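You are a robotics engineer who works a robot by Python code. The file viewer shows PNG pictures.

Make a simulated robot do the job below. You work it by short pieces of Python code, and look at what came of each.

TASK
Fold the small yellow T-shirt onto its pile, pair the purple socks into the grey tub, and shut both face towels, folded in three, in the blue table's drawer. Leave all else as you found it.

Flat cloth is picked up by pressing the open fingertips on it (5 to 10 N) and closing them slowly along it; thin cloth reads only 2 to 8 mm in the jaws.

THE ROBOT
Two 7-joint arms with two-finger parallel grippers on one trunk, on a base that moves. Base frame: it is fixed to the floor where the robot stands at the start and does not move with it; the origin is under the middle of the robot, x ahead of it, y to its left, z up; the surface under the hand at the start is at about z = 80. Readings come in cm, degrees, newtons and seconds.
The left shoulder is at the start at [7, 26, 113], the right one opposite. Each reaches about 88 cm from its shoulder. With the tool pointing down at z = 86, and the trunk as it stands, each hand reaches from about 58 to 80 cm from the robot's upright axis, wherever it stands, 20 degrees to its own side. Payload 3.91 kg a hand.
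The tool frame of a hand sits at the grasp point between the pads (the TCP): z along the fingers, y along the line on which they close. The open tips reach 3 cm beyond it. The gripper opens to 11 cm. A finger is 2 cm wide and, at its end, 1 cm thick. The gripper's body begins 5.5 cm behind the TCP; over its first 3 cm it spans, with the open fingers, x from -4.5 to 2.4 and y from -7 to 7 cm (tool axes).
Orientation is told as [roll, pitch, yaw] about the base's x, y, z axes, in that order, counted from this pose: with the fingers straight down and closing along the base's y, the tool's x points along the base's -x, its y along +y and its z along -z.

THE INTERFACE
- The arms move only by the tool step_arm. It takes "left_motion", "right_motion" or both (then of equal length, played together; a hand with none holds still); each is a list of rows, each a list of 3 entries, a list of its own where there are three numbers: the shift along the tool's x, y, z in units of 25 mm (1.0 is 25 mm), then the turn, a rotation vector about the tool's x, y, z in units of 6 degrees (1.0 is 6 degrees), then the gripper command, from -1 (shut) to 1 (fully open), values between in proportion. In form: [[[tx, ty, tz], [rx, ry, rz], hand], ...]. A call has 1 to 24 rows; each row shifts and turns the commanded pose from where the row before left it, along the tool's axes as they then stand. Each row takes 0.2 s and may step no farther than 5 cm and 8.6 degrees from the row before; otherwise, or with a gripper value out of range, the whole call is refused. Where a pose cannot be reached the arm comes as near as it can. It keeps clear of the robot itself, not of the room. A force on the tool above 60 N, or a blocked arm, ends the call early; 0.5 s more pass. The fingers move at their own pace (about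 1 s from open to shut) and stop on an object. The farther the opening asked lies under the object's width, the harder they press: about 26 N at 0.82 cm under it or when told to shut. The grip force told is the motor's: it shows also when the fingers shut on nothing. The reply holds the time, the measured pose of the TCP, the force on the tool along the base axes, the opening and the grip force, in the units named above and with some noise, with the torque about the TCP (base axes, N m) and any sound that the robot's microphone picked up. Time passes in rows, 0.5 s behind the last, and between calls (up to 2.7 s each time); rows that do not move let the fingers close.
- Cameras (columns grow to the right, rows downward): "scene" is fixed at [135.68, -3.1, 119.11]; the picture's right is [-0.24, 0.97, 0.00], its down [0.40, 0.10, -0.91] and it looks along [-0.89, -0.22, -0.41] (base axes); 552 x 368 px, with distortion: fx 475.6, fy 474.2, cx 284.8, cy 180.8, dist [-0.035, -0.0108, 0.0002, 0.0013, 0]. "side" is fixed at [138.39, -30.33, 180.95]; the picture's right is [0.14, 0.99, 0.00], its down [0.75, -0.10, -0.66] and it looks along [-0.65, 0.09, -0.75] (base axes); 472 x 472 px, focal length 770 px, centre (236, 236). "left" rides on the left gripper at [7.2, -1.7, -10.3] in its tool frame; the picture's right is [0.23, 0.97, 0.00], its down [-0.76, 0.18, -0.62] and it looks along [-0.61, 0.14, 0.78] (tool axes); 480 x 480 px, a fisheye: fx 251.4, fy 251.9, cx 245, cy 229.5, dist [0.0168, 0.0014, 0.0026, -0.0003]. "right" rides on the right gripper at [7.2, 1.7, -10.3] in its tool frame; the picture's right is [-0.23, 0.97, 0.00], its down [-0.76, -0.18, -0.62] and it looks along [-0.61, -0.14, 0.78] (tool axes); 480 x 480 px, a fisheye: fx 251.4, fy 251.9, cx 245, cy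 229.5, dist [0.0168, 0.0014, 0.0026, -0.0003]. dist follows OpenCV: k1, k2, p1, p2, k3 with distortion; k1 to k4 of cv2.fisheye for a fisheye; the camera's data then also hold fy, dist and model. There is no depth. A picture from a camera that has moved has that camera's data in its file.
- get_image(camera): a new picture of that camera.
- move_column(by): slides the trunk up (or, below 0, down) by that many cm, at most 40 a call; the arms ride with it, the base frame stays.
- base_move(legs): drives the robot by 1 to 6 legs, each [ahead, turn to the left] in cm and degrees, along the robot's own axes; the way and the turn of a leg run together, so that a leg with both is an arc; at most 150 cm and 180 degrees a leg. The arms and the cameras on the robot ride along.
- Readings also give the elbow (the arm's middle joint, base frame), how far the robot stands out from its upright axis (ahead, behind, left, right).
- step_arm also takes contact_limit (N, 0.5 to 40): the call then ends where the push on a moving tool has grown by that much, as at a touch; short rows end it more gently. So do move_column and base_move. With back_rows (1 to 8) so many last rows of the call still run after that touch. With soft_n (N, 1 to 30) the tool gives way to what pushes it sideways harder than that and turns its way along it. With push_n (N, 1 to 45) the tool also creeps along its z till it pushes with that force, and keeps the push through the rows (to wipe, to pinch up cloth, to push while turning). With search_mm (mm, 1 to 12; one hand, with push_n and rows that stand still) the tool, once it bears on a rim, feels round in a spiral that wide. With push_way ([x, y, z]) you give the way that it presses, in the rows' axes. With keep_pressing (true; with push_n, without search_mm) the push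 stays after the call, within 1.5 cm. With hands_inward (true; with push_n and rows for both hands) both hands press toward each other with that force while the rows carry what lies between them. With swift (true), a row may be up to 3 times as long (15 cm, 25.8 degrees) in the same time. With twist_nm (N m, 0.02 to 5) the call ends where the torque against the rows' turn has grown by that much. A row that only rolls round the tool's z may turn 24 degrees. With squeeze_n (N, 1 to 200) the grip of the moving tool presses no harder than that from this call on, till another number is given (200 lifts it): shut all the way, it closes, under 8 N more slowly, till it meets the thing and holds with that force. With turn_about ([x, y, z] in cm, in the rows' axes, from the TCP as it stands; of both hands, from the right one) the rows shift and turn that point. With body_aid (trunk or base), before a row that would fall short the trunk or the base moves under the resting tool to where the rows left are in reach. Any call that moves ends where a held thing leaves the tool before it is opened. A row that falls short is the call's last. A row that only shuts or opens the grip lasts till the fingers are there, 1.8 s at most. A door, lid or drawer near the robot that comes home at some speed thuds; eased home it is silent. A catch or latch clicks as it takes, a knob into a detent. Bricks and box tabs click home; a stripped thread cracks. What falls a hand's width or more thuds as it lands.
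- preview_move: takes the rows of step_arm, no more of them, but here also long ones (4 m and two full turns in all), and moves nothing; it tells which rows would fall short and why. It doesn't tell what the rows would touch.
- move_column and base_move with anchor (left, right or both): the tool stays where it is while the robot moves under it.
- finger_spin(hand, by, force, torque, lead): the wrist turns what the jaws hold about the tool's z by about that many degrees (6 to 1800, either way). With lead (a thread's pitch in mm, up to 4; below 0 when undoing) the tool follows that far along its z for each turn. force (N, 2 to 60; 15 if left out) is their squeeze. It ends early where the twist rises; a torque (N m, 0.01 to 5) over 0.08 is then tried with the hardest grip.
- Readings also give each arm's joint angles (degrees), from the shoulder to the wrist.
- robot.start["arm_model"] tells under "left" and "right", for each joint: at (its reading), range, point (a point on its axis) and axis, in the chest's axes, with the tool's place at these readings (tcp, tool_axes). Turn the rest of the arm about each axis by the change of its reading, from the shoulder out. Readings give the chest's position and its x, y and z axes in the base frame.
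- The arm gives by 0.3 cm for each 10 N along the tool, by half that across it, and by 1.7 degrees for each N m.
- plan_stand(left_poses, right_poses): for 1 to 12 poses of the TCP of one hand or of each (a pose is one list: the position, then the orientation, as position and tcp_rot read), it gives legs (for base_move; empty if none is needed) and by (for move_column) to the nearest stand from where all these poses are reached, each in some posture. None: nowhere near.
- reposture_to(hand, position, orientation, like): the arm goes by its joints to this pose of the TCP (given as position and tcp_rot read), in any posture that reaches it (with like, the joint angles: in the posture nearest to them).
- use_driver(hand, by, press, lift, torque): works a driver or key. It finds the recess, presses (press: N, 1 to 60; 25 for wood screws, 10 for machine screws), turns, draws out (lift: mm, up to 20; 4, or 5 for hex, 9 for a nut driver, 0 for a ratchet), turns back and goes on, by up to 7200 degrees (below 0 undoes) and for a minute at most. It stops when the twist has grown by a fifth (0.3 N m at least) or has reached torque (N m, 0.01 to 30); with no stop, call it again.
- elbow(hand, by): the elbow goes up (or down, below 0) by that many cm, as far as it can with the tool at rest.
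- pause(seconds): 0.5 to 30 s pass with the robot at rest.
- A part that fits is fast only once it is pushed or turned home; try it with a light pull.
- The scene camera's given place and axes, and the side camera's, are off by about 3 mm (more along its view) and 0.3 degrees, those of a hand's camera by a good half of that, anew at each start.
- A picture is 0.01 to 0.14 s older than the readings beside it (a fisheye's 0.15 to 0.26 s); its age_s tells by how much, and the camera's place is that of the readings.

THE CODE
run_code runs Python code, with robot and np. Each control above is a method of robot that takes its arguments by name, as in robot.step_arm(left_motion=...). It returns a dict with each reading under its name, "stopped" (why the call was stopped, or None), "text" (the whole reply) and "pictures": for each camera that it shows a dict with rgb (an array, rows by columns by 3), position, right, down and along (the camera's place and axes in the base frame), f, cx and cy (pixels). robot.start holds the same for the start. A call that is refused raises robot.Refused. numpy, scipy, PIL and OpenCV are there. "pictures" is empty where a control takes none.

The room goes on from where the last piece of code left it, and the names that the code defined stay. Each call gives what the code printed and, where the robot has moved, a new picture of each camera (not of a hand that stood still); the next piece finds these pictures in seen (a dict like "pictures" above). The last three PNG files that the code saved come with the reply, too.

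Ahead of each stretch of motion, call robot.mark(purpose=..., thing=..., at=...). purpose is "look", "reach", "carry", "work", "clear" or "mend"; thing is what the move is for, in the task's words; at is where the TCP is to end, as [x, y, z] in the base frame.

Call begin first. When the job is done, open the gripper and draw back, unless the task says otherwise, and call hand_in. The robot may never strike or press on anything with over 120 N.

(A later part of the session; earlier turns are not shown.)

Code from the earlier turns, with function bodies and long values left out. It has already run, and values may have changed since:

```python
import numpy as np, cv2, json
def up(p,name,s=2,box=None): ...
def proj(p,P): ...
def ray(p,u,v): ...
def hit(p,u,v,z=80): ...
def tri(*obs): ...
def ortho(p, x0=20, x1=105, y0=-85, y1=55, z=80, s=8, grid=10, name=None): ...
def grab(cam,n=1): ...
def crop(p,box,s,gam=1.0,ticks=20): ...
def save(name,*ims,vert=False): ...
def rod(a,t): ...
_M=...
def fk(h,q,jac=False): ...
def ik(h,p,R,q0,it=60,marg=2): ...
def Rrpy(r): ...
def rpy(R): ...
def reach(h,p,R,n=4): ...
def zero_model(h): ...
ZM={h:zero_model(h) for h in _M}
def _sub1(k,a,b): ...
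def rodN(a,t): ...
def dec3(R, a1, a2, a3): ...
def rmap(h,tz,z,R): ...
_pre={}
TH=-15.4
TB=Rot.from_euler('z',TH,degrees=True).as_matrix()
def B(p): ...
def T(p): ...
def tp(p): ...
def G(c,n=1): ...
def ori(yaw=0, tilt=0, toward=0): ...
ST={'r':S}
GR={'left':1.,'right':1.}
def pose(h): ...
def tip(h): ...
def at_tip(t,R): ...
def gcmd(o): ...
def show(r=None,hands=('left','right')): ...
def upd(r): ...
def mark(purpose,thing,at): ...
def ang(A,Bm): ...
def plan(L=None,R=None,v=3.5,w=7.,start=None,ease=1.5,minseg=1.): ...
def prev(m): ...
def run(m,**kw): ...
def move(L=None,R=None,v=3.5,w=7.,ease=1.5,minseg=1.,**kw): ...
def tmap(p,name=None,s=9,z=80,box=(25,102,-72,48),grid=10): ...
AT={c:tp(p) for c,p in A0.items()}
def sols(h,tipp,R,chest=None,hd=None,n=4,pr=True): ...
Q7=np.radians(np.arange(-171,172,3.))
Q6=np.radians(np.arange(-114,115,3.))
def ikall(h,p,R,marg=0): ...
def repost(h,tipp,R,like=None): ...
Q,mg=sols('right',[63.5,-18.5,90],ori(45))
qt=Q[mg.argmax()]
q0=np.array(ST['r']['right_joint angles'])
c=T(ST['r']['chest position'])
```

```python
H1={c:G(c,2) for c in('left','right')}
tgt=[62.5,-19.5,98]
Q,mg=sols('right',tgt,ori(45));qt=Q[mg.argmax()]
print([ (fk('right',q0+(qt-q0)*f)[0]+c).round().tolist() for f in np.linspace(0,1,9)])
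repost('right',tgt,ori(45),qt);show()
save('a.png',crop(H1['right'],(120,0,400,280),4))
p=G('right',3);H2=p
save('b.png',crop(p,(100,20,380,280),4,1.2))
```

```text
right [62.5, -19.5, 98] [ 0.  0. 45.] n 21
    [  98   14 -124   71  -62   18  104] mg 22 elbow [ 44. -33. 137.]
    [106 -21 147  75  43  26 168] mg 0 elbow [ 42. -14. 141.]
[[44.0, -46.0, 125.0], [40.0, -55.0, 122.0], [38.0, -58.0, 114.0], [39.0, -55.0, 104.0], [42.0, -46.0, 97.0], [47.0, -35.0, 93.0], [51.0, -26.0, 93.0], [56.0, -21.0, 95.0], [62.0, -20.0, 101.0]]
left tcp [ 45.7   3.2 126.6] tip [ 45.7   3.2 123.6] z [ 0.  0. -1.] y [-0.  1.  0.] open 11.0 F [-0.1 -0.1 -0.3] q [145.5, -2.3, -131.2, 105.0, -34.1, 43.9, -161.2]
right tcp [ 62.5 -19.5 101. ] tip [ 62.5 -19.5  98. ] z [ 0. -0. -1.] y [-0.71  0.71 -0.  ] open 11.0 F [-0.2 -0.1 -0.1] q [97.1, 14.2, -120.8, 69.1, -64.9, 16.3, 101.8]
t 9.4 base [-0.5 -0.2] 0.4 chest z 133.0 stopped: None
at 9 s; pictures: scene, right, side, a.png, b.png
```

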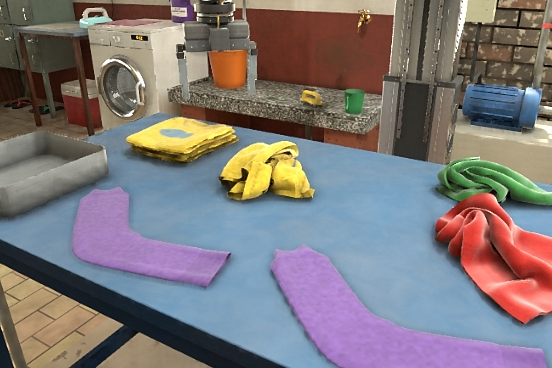

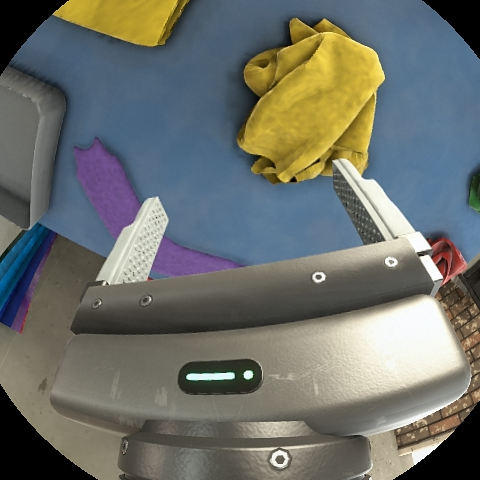

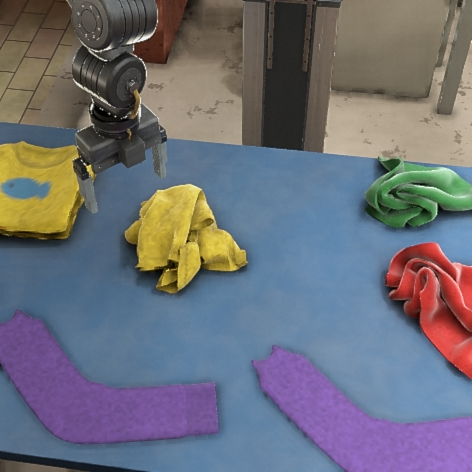

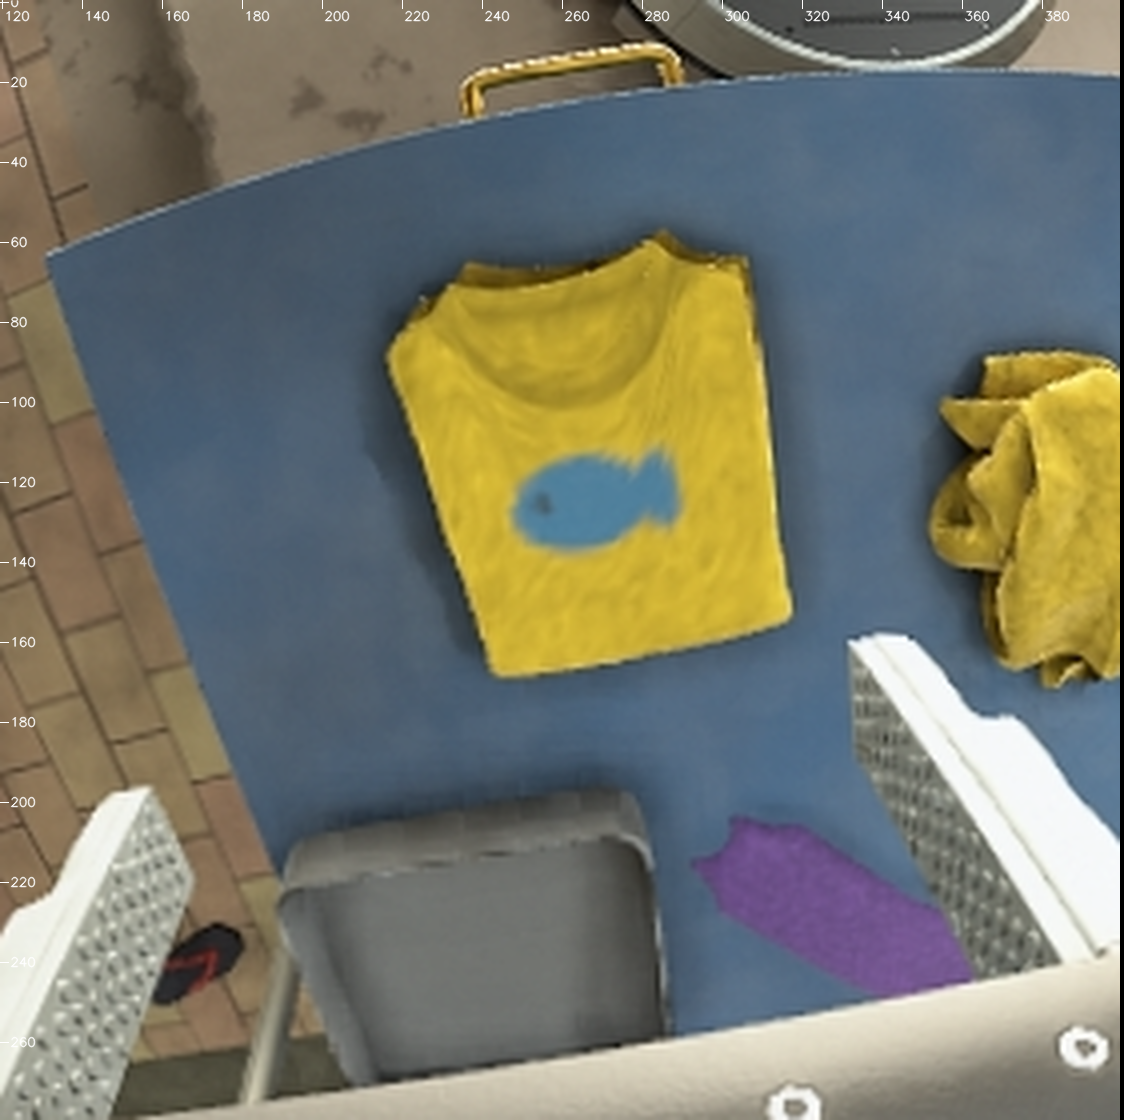

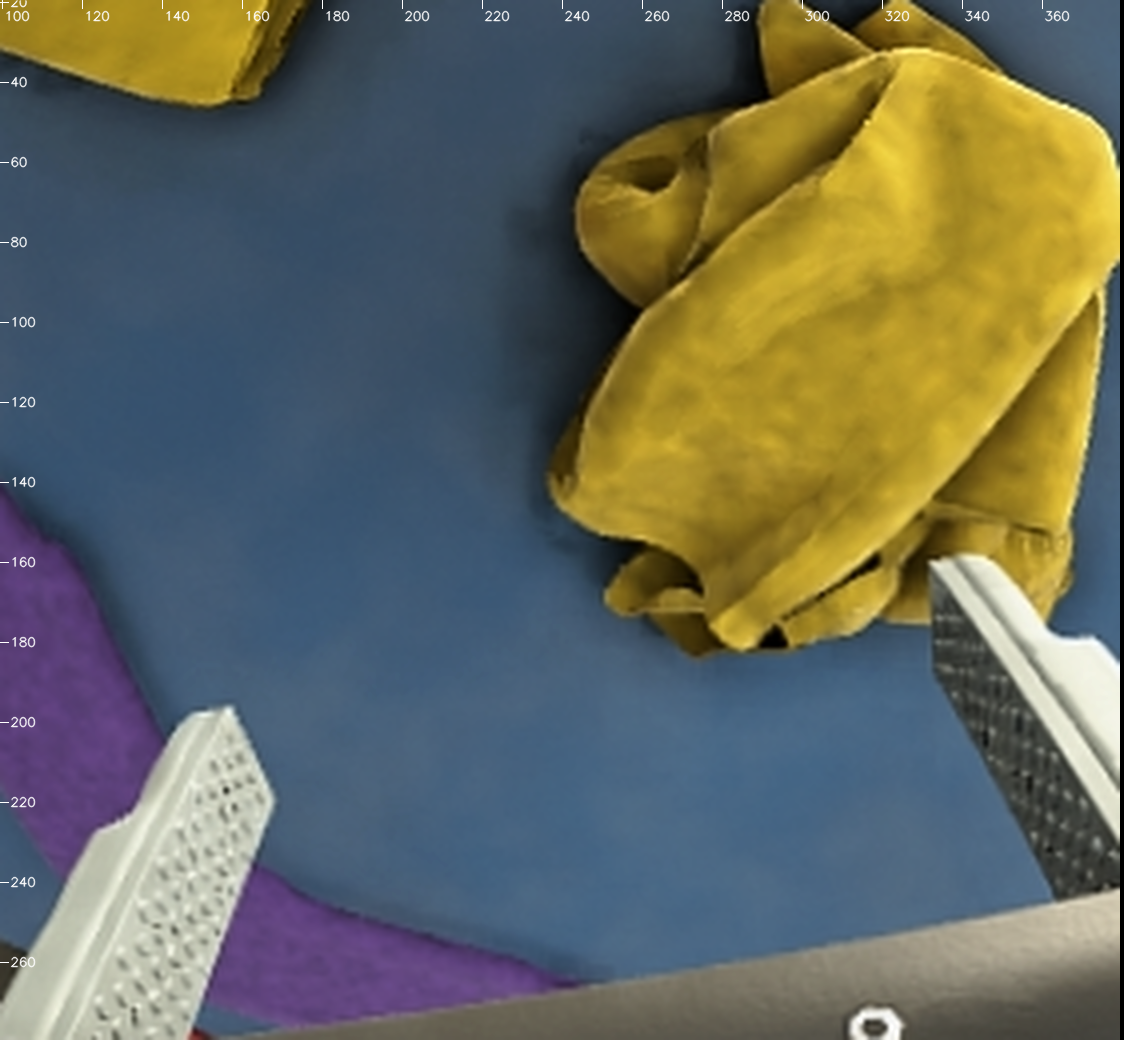

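```python
X,res=tri((AT['side'],136,267),(AT['scene'],218.5,177),(H2,238,143));print(X,res)
Rg=ori(52);cg=X+0.9*Rg[:,1];cg[2]=81.0
mark('reach','small yellow T-shirt',at_tip(cg,Rg))
m=plan(R=[(at_tip(cg+[0,0,7],Rg),Rg,4.6),(at_tip(cg,Rg),Rg,4.6)],v=2.5);print(prev(m))
run(m);show(hands=['right'])
p=G('right',2);save('a.png',crop(p,(120,60,380,300),4,1.2))
save('b.png',crop(G('scene',2),(190,110,325,215),8,1.5))
```

```text
[ 65.05 -18.98  82.43] [0.24 0.29 0.12]
(9, 'every row is in reach')
right tcp [ 64.3 -18.3  84.1] tip [ 64.3 -18.3  81.1] z [-0.01  0.   -1.  ] y [-0.79  0.62  0.01] open 4.63 F [ 0.3 -0.   1.9] q [75.9, 0.4, -131.1, 33.3, -52.9, 24.0, 84.6]
t 11.6 base [-0.5 -0.2] 0.4 chest z 133.0 stopped: None
  > right joints allow a turn about the tool's z of: [110.0, -270.0]
at 12 s; pictures: scene, right, side, a.png, b.png
```

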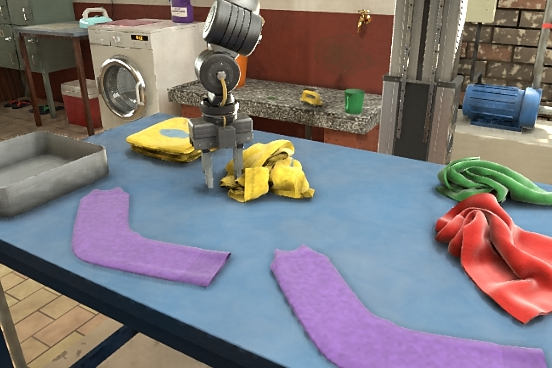

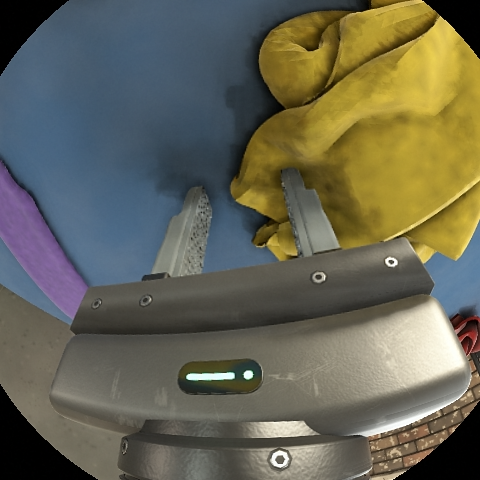

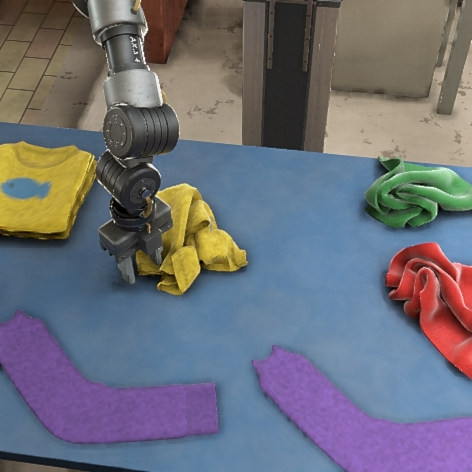

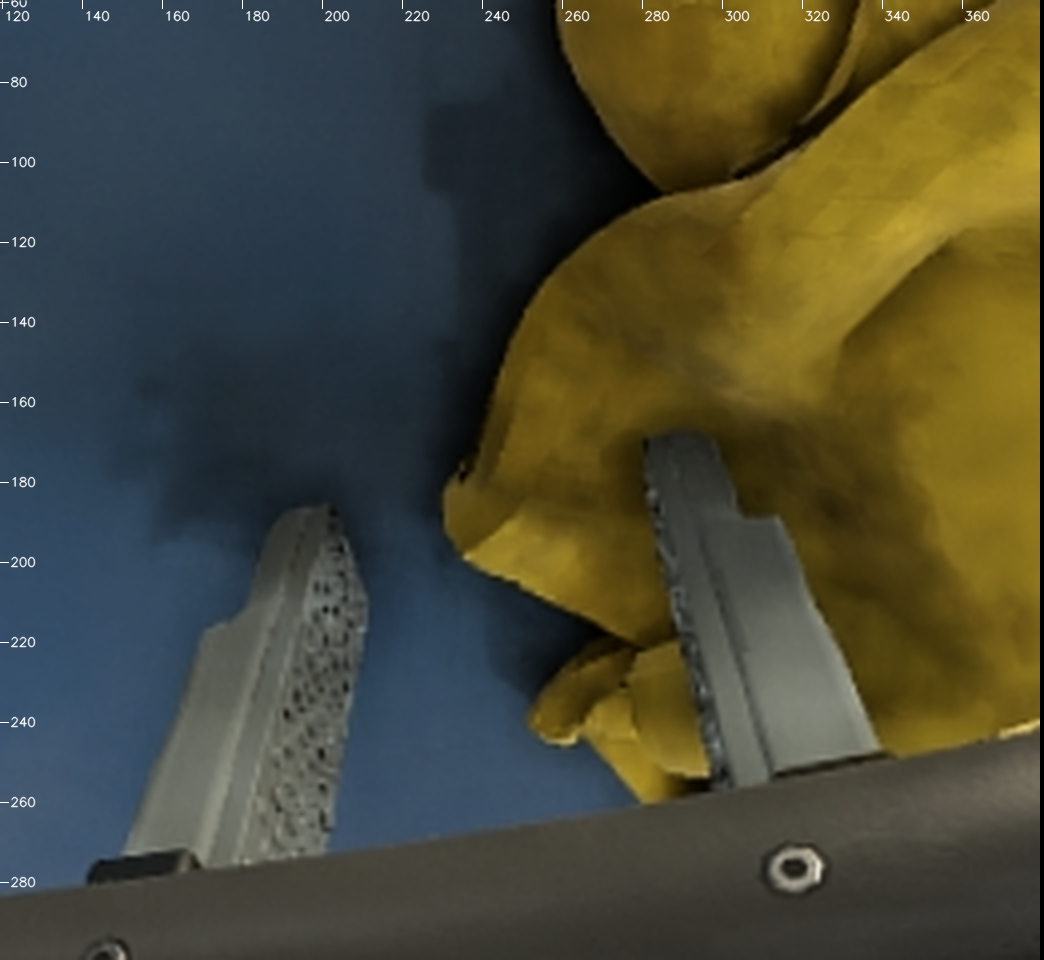

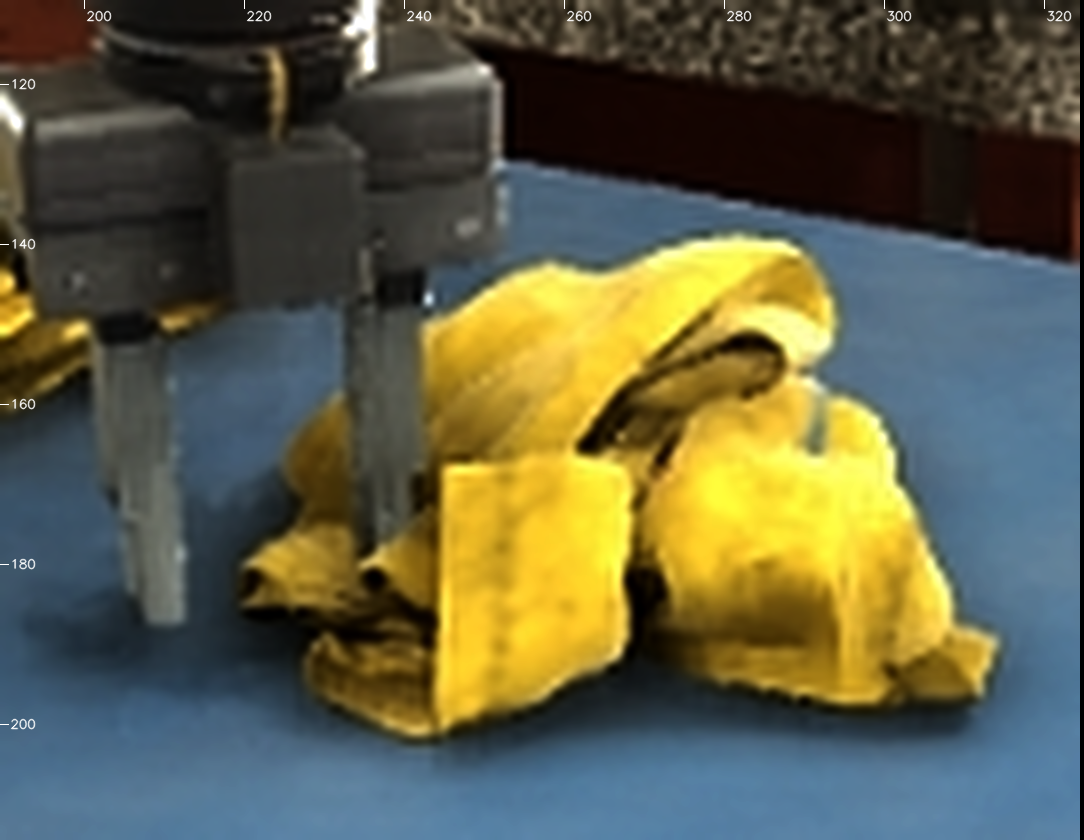

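```python
def griprows(h,o1,n,hold=2):
    g=np.r_[np.linspace(GR[h],gcmd(o1),n+1)[1:],[gcmd(o1)]*hold];return [[[0,0,0],[0,0,0],float(x)] for x in g]
rows=griprows('right',0,7,2)
rows[0][0]=[0,0,0.1]
run({'right_motion':rows});show(hands=['right'])
p=G('right',2);save('a.png',crop(p,(120,60,380,300),4,1.2))
save('b.png',crop(G('scene',2),(190,110,325,215),8,1.5))
```

```text
right tcp [ 64.2 -18.3  83.9] tip [ 64.2 -18.3  80.9] z [-0. -0. -1.] y [-0.79  0.62  0.  ] open 0.29 F [-0.2  0.3  2.8] q [75.7, 0.3, -131.0, 33.2, -52.9, 23.5, 84.5]
t 19.5 base [-0.5 -0.2] 0.4 chest z 133.0 stopped: None
  > left_mean force: [-0.11, -0.09, 0.03]
  > right_mean force: [-0.55, 0.92, 3.02]
  > right joints allow a turn about the tool's z of: [100.0, -270.0]
at 20 s; pictures: scene, right, side, a.png, b.png
```

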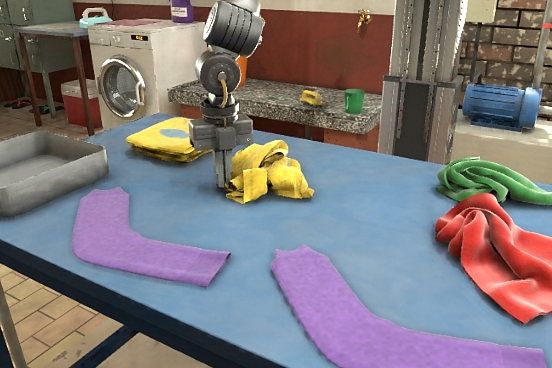

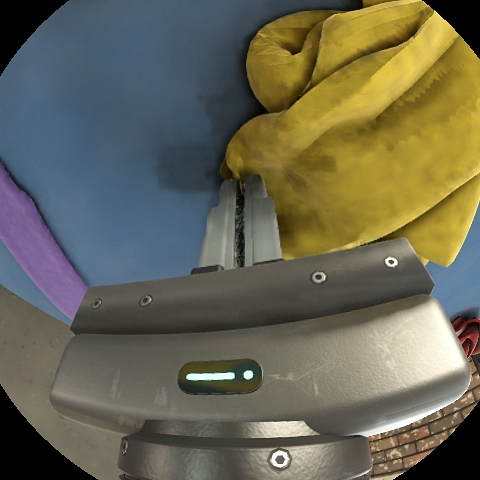

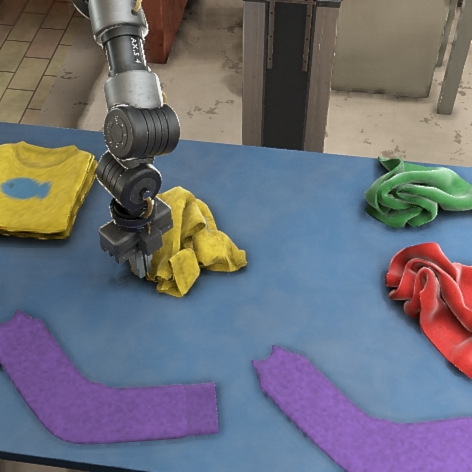

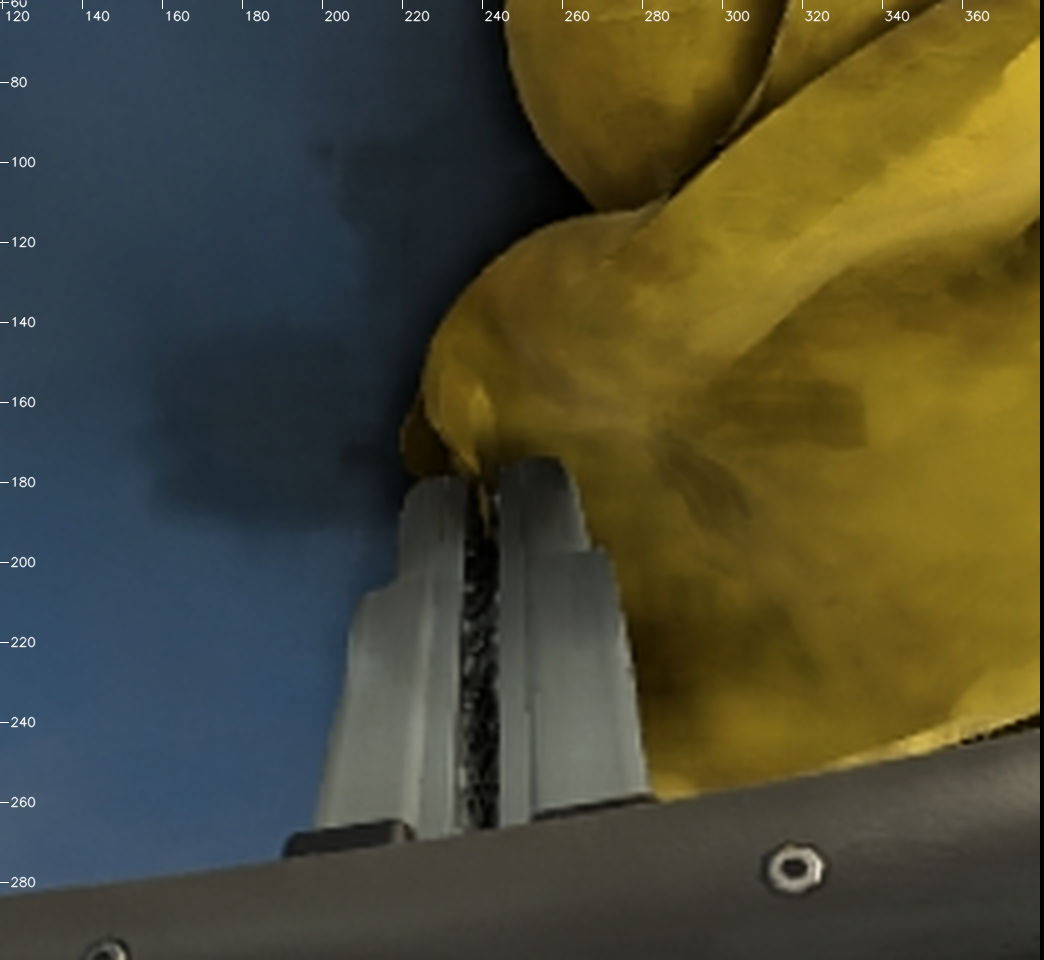

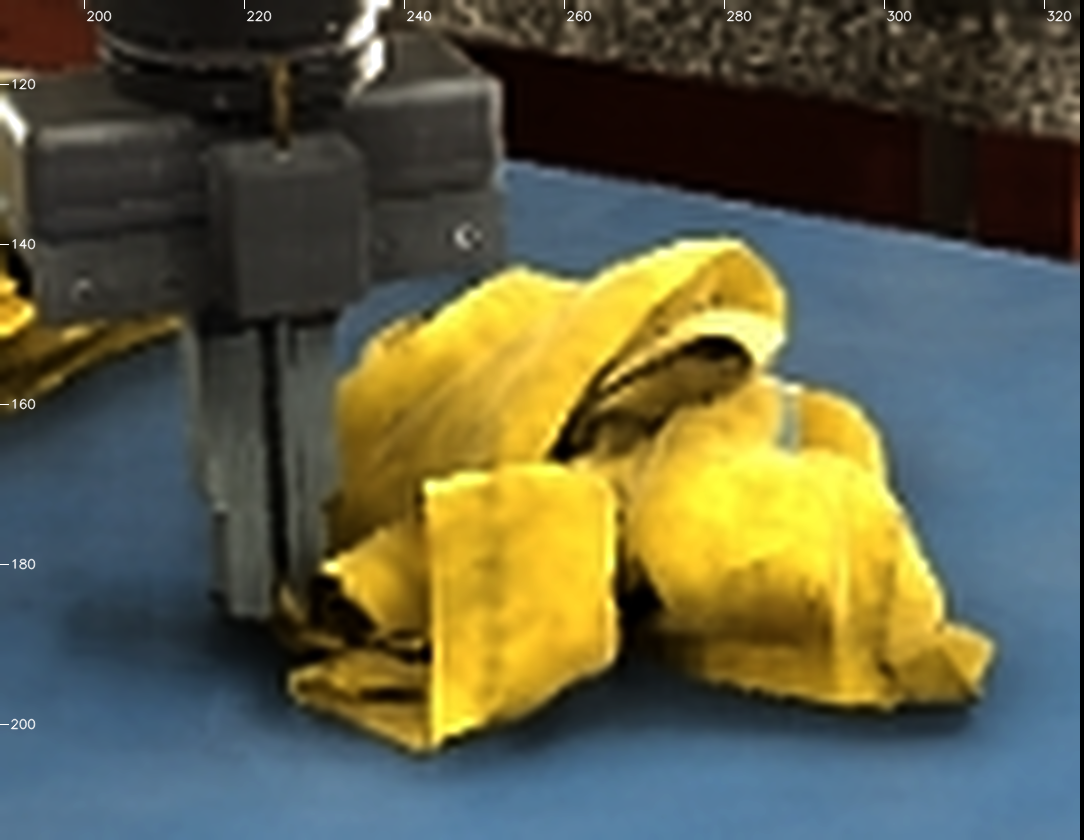

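```python
R1=ori(55,45,0);t1=[64,-12,134]
mark('work','small yellow T-shirt',at_tip(t1,R1))
m=plan(R=[(at_tip([62.5,-17,92],Rg),Rg),(at_tip([62,-13,112],ori(55,20)),ori(55,20)),(at_tip(t1,R1),R1)],v=3.2);print(prev(m))
run(m);show(hands=['right'])
def both(n=2,sb=(120,0,440,260),db=(60,0,360,330),s=3.3,name='a.png',g=1.3):
    global SC,SD
    SC=G('scene',n);SD=G('side',n);save(name,crop(SC,sb,s,g),crop(SD,db,s,1.1))
both()
```

```text
(19, 'every row is in reach')
right tcp [ 61.8 -12.3 136. ] tip [ 63.9 -12.3 133.9] z [ 0.71  0.01 -0.71] y [-0.58  0.57 -0.58] open 0.29 F [-0.4 -0.  -0.7] q [133.8, 17.0, -109.8, 102.1, -70.0, -5.3, 119.4]
t 24.1 base [-0.5 -0.2] 0.4 chest z 132.99 stopped: None
  > right joints allow a turn about the tool's z of: [50.0, -300.0]
at 24 s; pictures: scene, right, side
```

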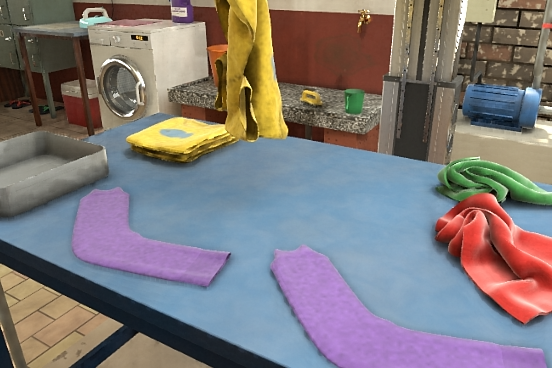

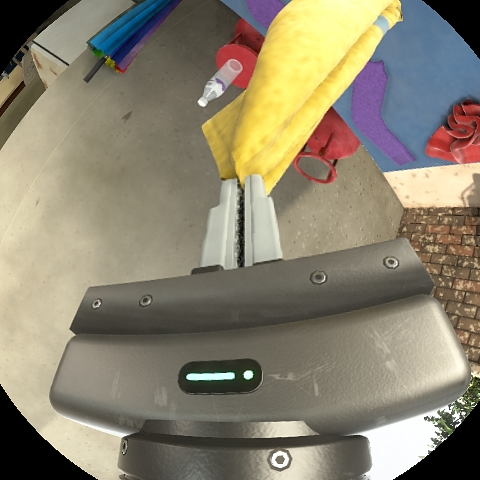

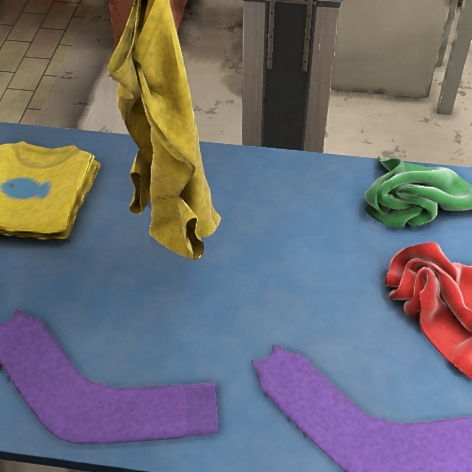

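```python
SC=G('scene',3);SD=G('side',3);HL=G('left',3);HR=G('right',2)
save('a1.png',crop(SD,(95,0,235,270),4.5,1.1),crop(SC,(200,0,300,150),7,1.2))
save('b1.png',crop(HL,(0,60,300,330),4,1.2))
save('c1.png',crop(HR,(180,0,420,220),4,2.2))
```

```text
at 27 s; pictures: a1.png, b1.png, c1.png
```

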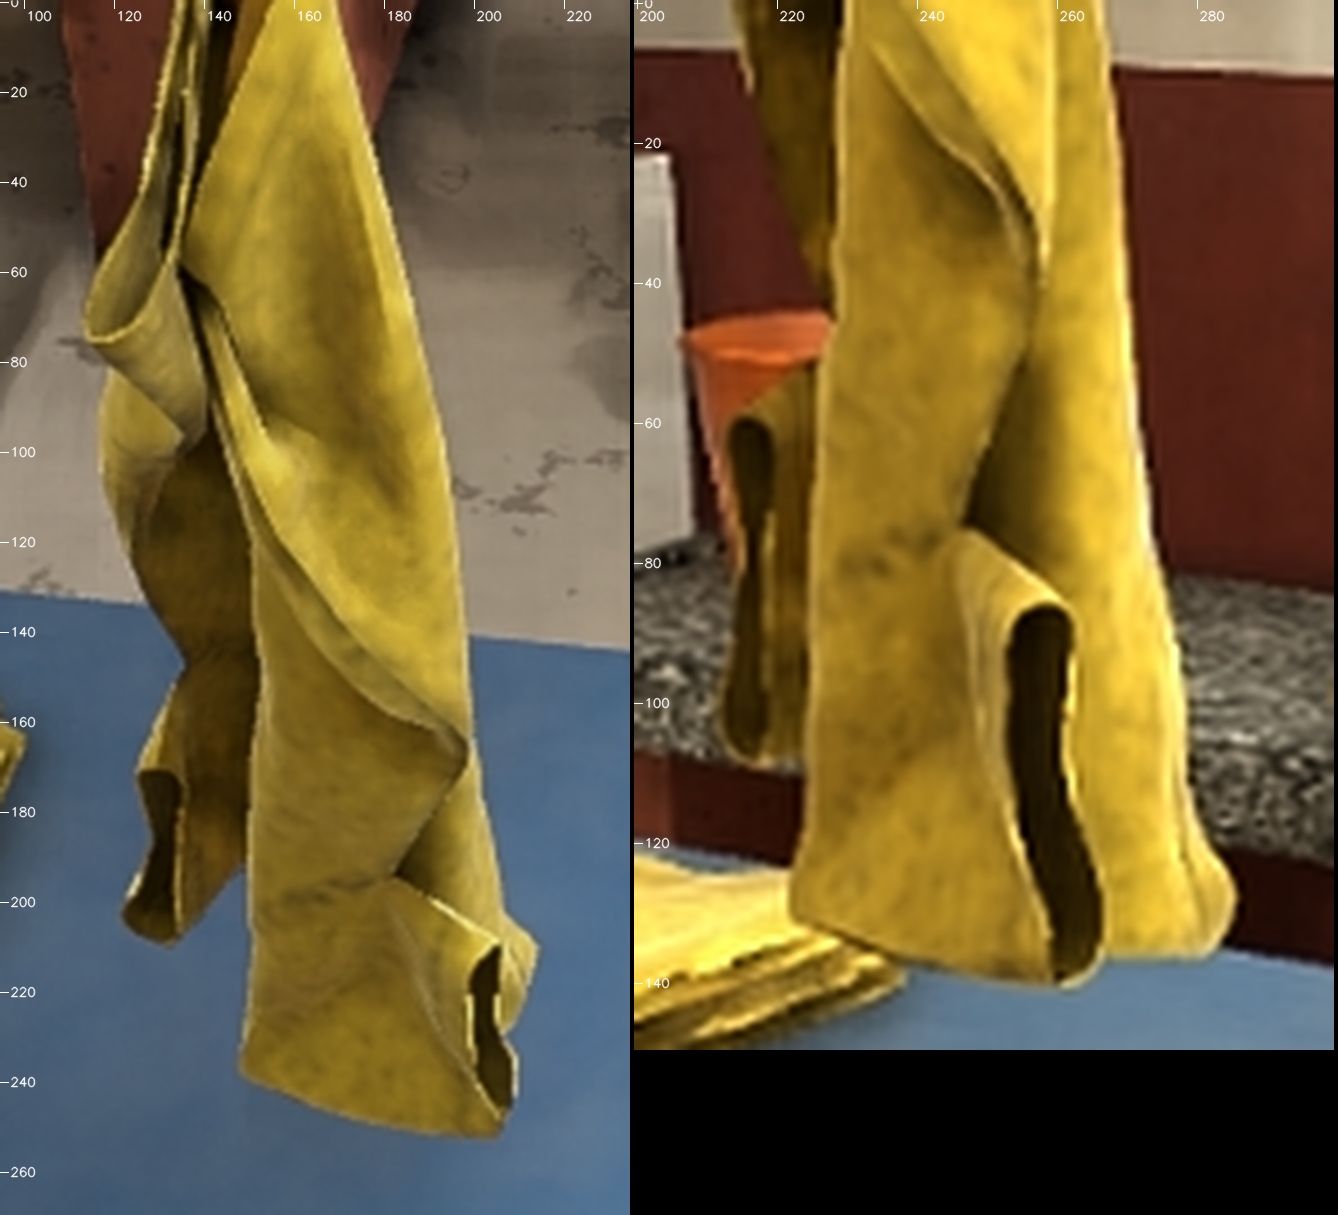

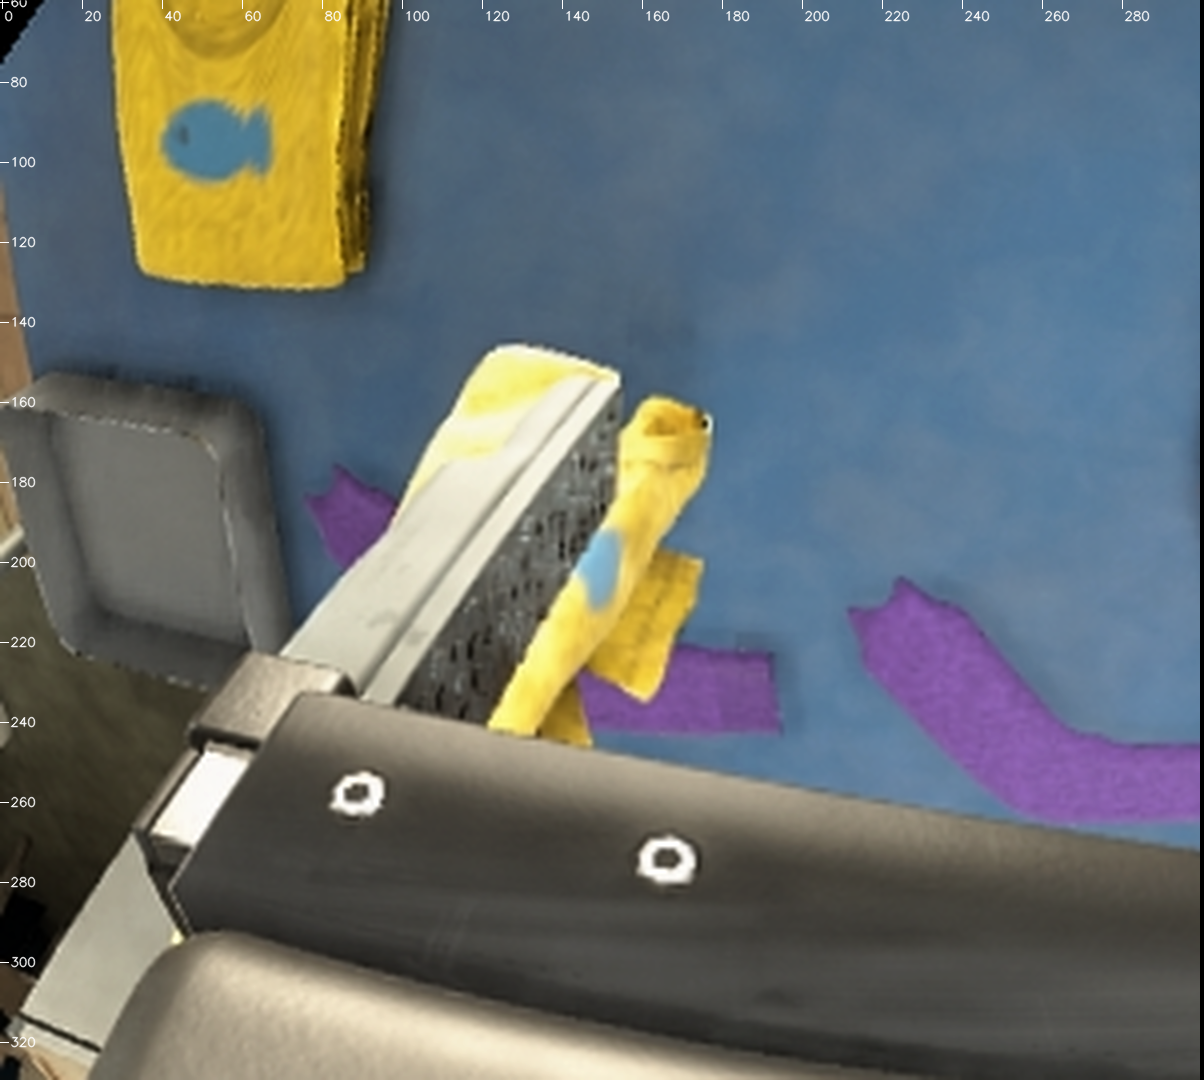

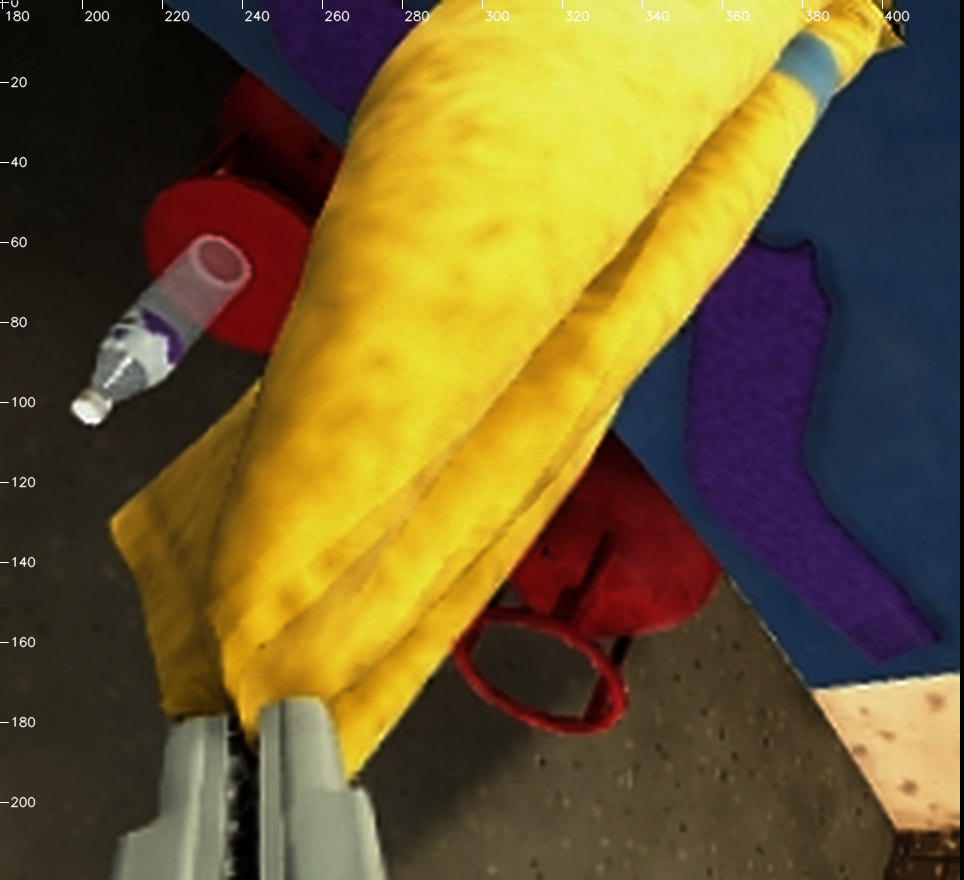

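```python
def epi(p,u,v,q,zs):
    return [(z,hit(p,u,v,z).round(1).tolist(),proj(q,hit(p,u,v,z))[0].round(0).tolist()) for z in zs]
print('B',tri((SD,198,167),(SC,258,39)))
print('armpit',tri((SD,182,195),(SC,246,75),(HL,147,222)))
print('sleeve top',tri((SD,204,210),(SC,259,86),(HL,161,235)))
print('sleeve bot',tri((SD,206,250),(SC,262,140),(HL,174,199)))
print('shoulder',tri((SD,148,237),(SC,222,130)))
print('neck',tri((SD,214,211),(SC,285,128),(HL,176,165)))
print('sleeveA',tri((SD,129,171),(SC,215,59)),tri((SD,130,209),(SC,216,108)))
print('loop',tri((SD,114,74),(HR,207,130)))
print(epi(SD,160,123,SC,[110,112,114,116,118]))
print(epi(SD,135,60,HR,[118,120,122,124]))
print(epi(SC,269,39,SD,[108,108.5,109,109.5,110]))
for P_ in [tri((SD,198,167),(SC,258,39))[0]]:print(proj(HL,P_),proj(HR,P_))
```

```text
B (array([ 67.71,  -7.41, 109.12]), array([0.07, 0.07]))
armpit (array([ 67.22,  -9.94, 102.99]), array([0.17, 0.29, 0.33]))
sleeve top (array([ 69.42,  -6.65, 102.51]), array([0.07, 0.43, 0.48]))
sleeve bot (array([68.13, -6.84, 92.69]), array([0.24, 0.21, 0.13]))
shoulder (array([ 67.07, -15.79,  92.86]), array([0.12, 0.12]))
neck (array([60.15, -6.94, 92.65]), array([0.2 , 0.15, 0.26]))
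sleeveA (array([ 65.3 , -17.83, 104.82]), array([0.15, 0.15])) (array([ 64.4 , -18.87,  95.81]), array([0.11, 0.11]))
loop (array([ 73.23, -15.37, 127.71]), array([0.05, 0.05]))
[(110, [60.6, -14.0, 110.0], [247.0, 27.0]), (112, [62.9, -13.4, 112.0], [242.0, 16.0]), (114, [65.2, -12.8, 114.0], [237.0, 4.0]), (116, [67.4, -12.2, 116.0], [231.0, -9.0]), (118, [69.7, -11.6, 118.0], [225.0, -23.0])]
[(118, [57.4, -17.5, 118.0], [340.0, -33.0]), (120, [60.1, -16.7, 120.0], [316.0, 0.0]), (122, [62.7, -15.9, 122.0], [292.0, 35.0]), (124, [65.4, -15.1, 124.0], [269.0, 71.0])]
[(108, [59.4, -10.4, 108.0], [188.0, 130.0]), (108.5, [62.6, -8.4, 108.5], [197.0, 144.0]), (109, [65.9, -6.5, 109.0], [208.0, 159.0]), (109.5, [69.1, -4.5, 109.5], [218.0, 174.0]), (110, [72.4, -2.6, 110.0], [229.0, 190.0])]
[[149.16828347 251.3687308 ]] [[350.02685602  62.85876415]]
at 27 s; pictures: none, as the robot has not moved
```

```python
def jpath(h,qt,n=9):
    q0=np.array(ST['r'][h+'_joint angles']);c=T(ST['r']['chest position']);Rb=rod([0,0,1],np.radians(ST['r']['robot x, y, heading'][2]-TH))
    for f in np.linspace(0,1,n):
        p,R,J,pts=fk(h,q0+(qt-q0)*f,True);print('tip',(Rb@(p+3*R[:,2])+c).round(),'elbow',(Rb@pts[3]+c).round(),'z',(Rb@R[:,2]).round(1))
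RB=ori(-88,72,-88);print(RB.round(2))
Bc=np.array([67.7,-7.4,109.1])
gB=Bc+[-0.5,-2.6,-0.2];preB=gB-RB[:,2]*10
Q,mg=sols('left',preB,RB,n=6);sols('left',gB,RB,n=6)
jpath('left',Q[mg.argmax()])
def ori2(yaw,side,fwd):
    # lean sideways (fingers toward +v for side>0), then forward
    return rod([0,-1,0],np.radians(fwd))@rod([1,0,0],np.radians(side))@ori(yaw)
for t_,f in(([72,9,126],25),([60,9,102],35),([45,9,90],35),([34,9,81],35)):sols('left',t_,ori2(-90,-25,f),n=3)
```

```text
[[-0.01  1.    0.03]
 [ 0.31  0.03 -0.95]
 [-0.95  0.   -0.31]]
left [ 66.86808606  -0.49522842 111.99016994] [  0. -72. -88.] n 49
    [ 82  23 -97  65 -15  42  69] mg 45 elbow [ 42.  38. 127.]
    [ 70  17 -57  54 -60  30  36] mg 24 elbow [ 42.  35. 122.]
    [  92   17 -134   63   32   40  102] mg 12 elbow [ 44.  35. 132.]
left [ 67.2 -10.  108.9] [  0. -72. -88.] n 81
    [ 78  10 -97  54 -13  39  69] mg 32 elbow [ 44.  30. 125.]
    [ 70   2 -55  37 -60  26  27] mg 24 elbow [ 43.  25. 122.]
    [  87    4 -135   50   34   36  107] mg 11 elbow [ 45.  27. 129.]
    [ 65 -12  36  14 -74 -54 -25] mg 10 elbow [ 42.  20. 120.]
    [  81  -23   90   22   72  -71 -171] mg 0 elbow [ 42.  14. 127.]
tip [ 46.   3. 124.] elbow [ 30.  22. 163.] z [-0. -0. -1.]
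tip [ 46.  -1. 123.] elbow [ 34.  24. 160.] z [-0.1 -0.2 -1. ]
tip [ 48.  -4. 122.] elbow [ 37.  26. 156.] z [-0.2 -0.3 -0.9]
tip [ 50.  -7. 122.] elbow [ 40.  28. 152.] z [-0.2 -0.5 -0.8]
tip [ 52.  -8. 121.] elbow [ 42.  30. 147.] z [-0.2 -0.6 -0.7]
tip [ 56.  -8. 120.] elbow [ 43.  32. 142.] z [-0.2 -0.8 -0.6]
tip [ 59.  -7. 119.] elbow [ 44.  34. 137.] z [-0.2 -0.9 -0.5]
tip [ 63.  -4. 116.] elbow [ 43.  36. 132.] z [-0.1 -0.9 -0.4]
tip [ 67.  -0. 112.] elbow [ 42.  38. 127.] z [ 0.  -1.  -0.3]
left [72, 9, 126] [  27.  -23. -101.] n 36
    [ 118   17 -113   70  -48   24   60] mg 34 elbow [ 40.  35. 149.]
    [126 -19 142  64  68  12 136] mg 3 elbow [ 38.  16. 152.]
    [ 99  15 -67  57 -82  -3  37] mg 2 elbow [ 43.  34. 140.]
left [60, 9, 102] [  38.  -20. -105.] n 30
    [ 80  34 -93 108 -44 -31  51] mg 35 elbow [ 39.  45. 127.]
    [  27  -11  -17  107   64 -103 -138] mg 11 elbow [ 27.  18. 102.]
    [ 52  26 -46 105 -75 -42  37] mg 8 elbow [ 36.  41. 113.]
left [45, 9, 90] [  38.  -20. -105.] n 17
    [ 15  26 -36 122 -58 -59  12] mg 21 elbow [ 18.  41. 100.]
    [ 51  40 -92 123 -23 -55  27] mg 20 elbow [ 31.  48. 113.]
    [  84   24 -144  123   10  -54   42] mg 3 elbow [ 42.  40. 127.]
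left [34, 9, 81] [  38.  -20. -105.] n 25
    [  39   36 -120  120   40  -55  -18] mg 23 elbow [ 26.  46. 107.]
    [-25   2  -9 121 -32 -54 -57] mg 23 elbow [-6. 27. 97.]
    [  4  37 -69 121  12 -52 -33] mg 23 elbow [ 10.  46. 101.]
at 27 s; pictures: none, as the robot has not moved
```

```python
pre1=np.array([66.5,7,114])
Q,mg=sols('left',pre1,RB,n=2);qt=Q[mg.argmax()];jpath('left',qt)
mark('reach','small yellow T-shirt',at_tip(gB,RB))
repost('left',pre1,RB,qt);show()
SC=G('scene',2);SD=G('side',2);HL=G('left',2)
save('a.png',crop(SD,(95,0,335,270),3,1.1),crop(SC,(200,0,360,150),4,1.2))
save('b.png',crop(HL,(100,20,380,280),4,1.5))
print(proj(HL,Bc))
```

```text
left [ 66.5   7.  114. ] [  0. -72. -88.] n 42
    [ 82  31 -91  68 -24  46  63] mg 54 elbow [ 40.  43. 128.]
    [  93   28 -126   68   21   47   93] mg 20 elbow [ 41.  42. 133.]
tip [ 46.   3. 124.] elbow [ 30.  22. 163.] z [-0. -0. -1.]
tip [ 46.  -0. 123.] elbow [ 34.  25. 160.] z [-0.1 -0.2 -1. ]
tip [ 47.  -3. 123.] elbow [ 37.  28. 156.] z [-0.2 -0.3 -0.9]
tip [ 49.  -5. 123.] elbow [ 40.  30. 152.] z [-0.2 -0.5 -0.8]
tip [ 52.  -5. 123.] elbow [ 41.  33. 147.] z [-0.3 -0.6 -0.7]
tip [ 56.  -4. 122.] elbow [ 42.  36. 142.] z [-0.2 -0.8 -0.6]
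tip [ 60.  -2. 120.] elbow [ 43.  38. 137.] z [-0.2 -0.9 -0.5]
tip [ 63.   2. 118.] elbow [ 42.  41. 133.] z [-0.1 -0.9 -0.4]
tip [ 67.   7. 114.] elbow [ 40.  43. 128.] z [ 0.  -1.  -0.3]
left tcp [ 66.4   9.9 114.9] tip [ 66.5   7.  113.9] z [ 0.04 -0.95 -0.31] y [1.   0.04 0.  ] open 11.0 F [ 0.2 -0.   0.2] q [80.8, 31.6, -88.0, 68.1, -27.9, 45.4, 60.4]
right tcp [ 61.8 -12.3 136. ] tip [ 64.  -12.2 133.9] z [ 0.71  0.01 -0.71] y [-0.58  0.57 -0.58] open 0.29 F [ 0.   0.2 -0.5] q [133.8, 17.0, -109.8, 101.9, -70.0, -5.2, 119.3]
t 31.8 base [-0.5 -0.2] 0.4 chest z 132.92 stopped: None
[[251.47465226 125.11493203]]
at 32 s; pictures: scene, left, side, a.png, b.png
```

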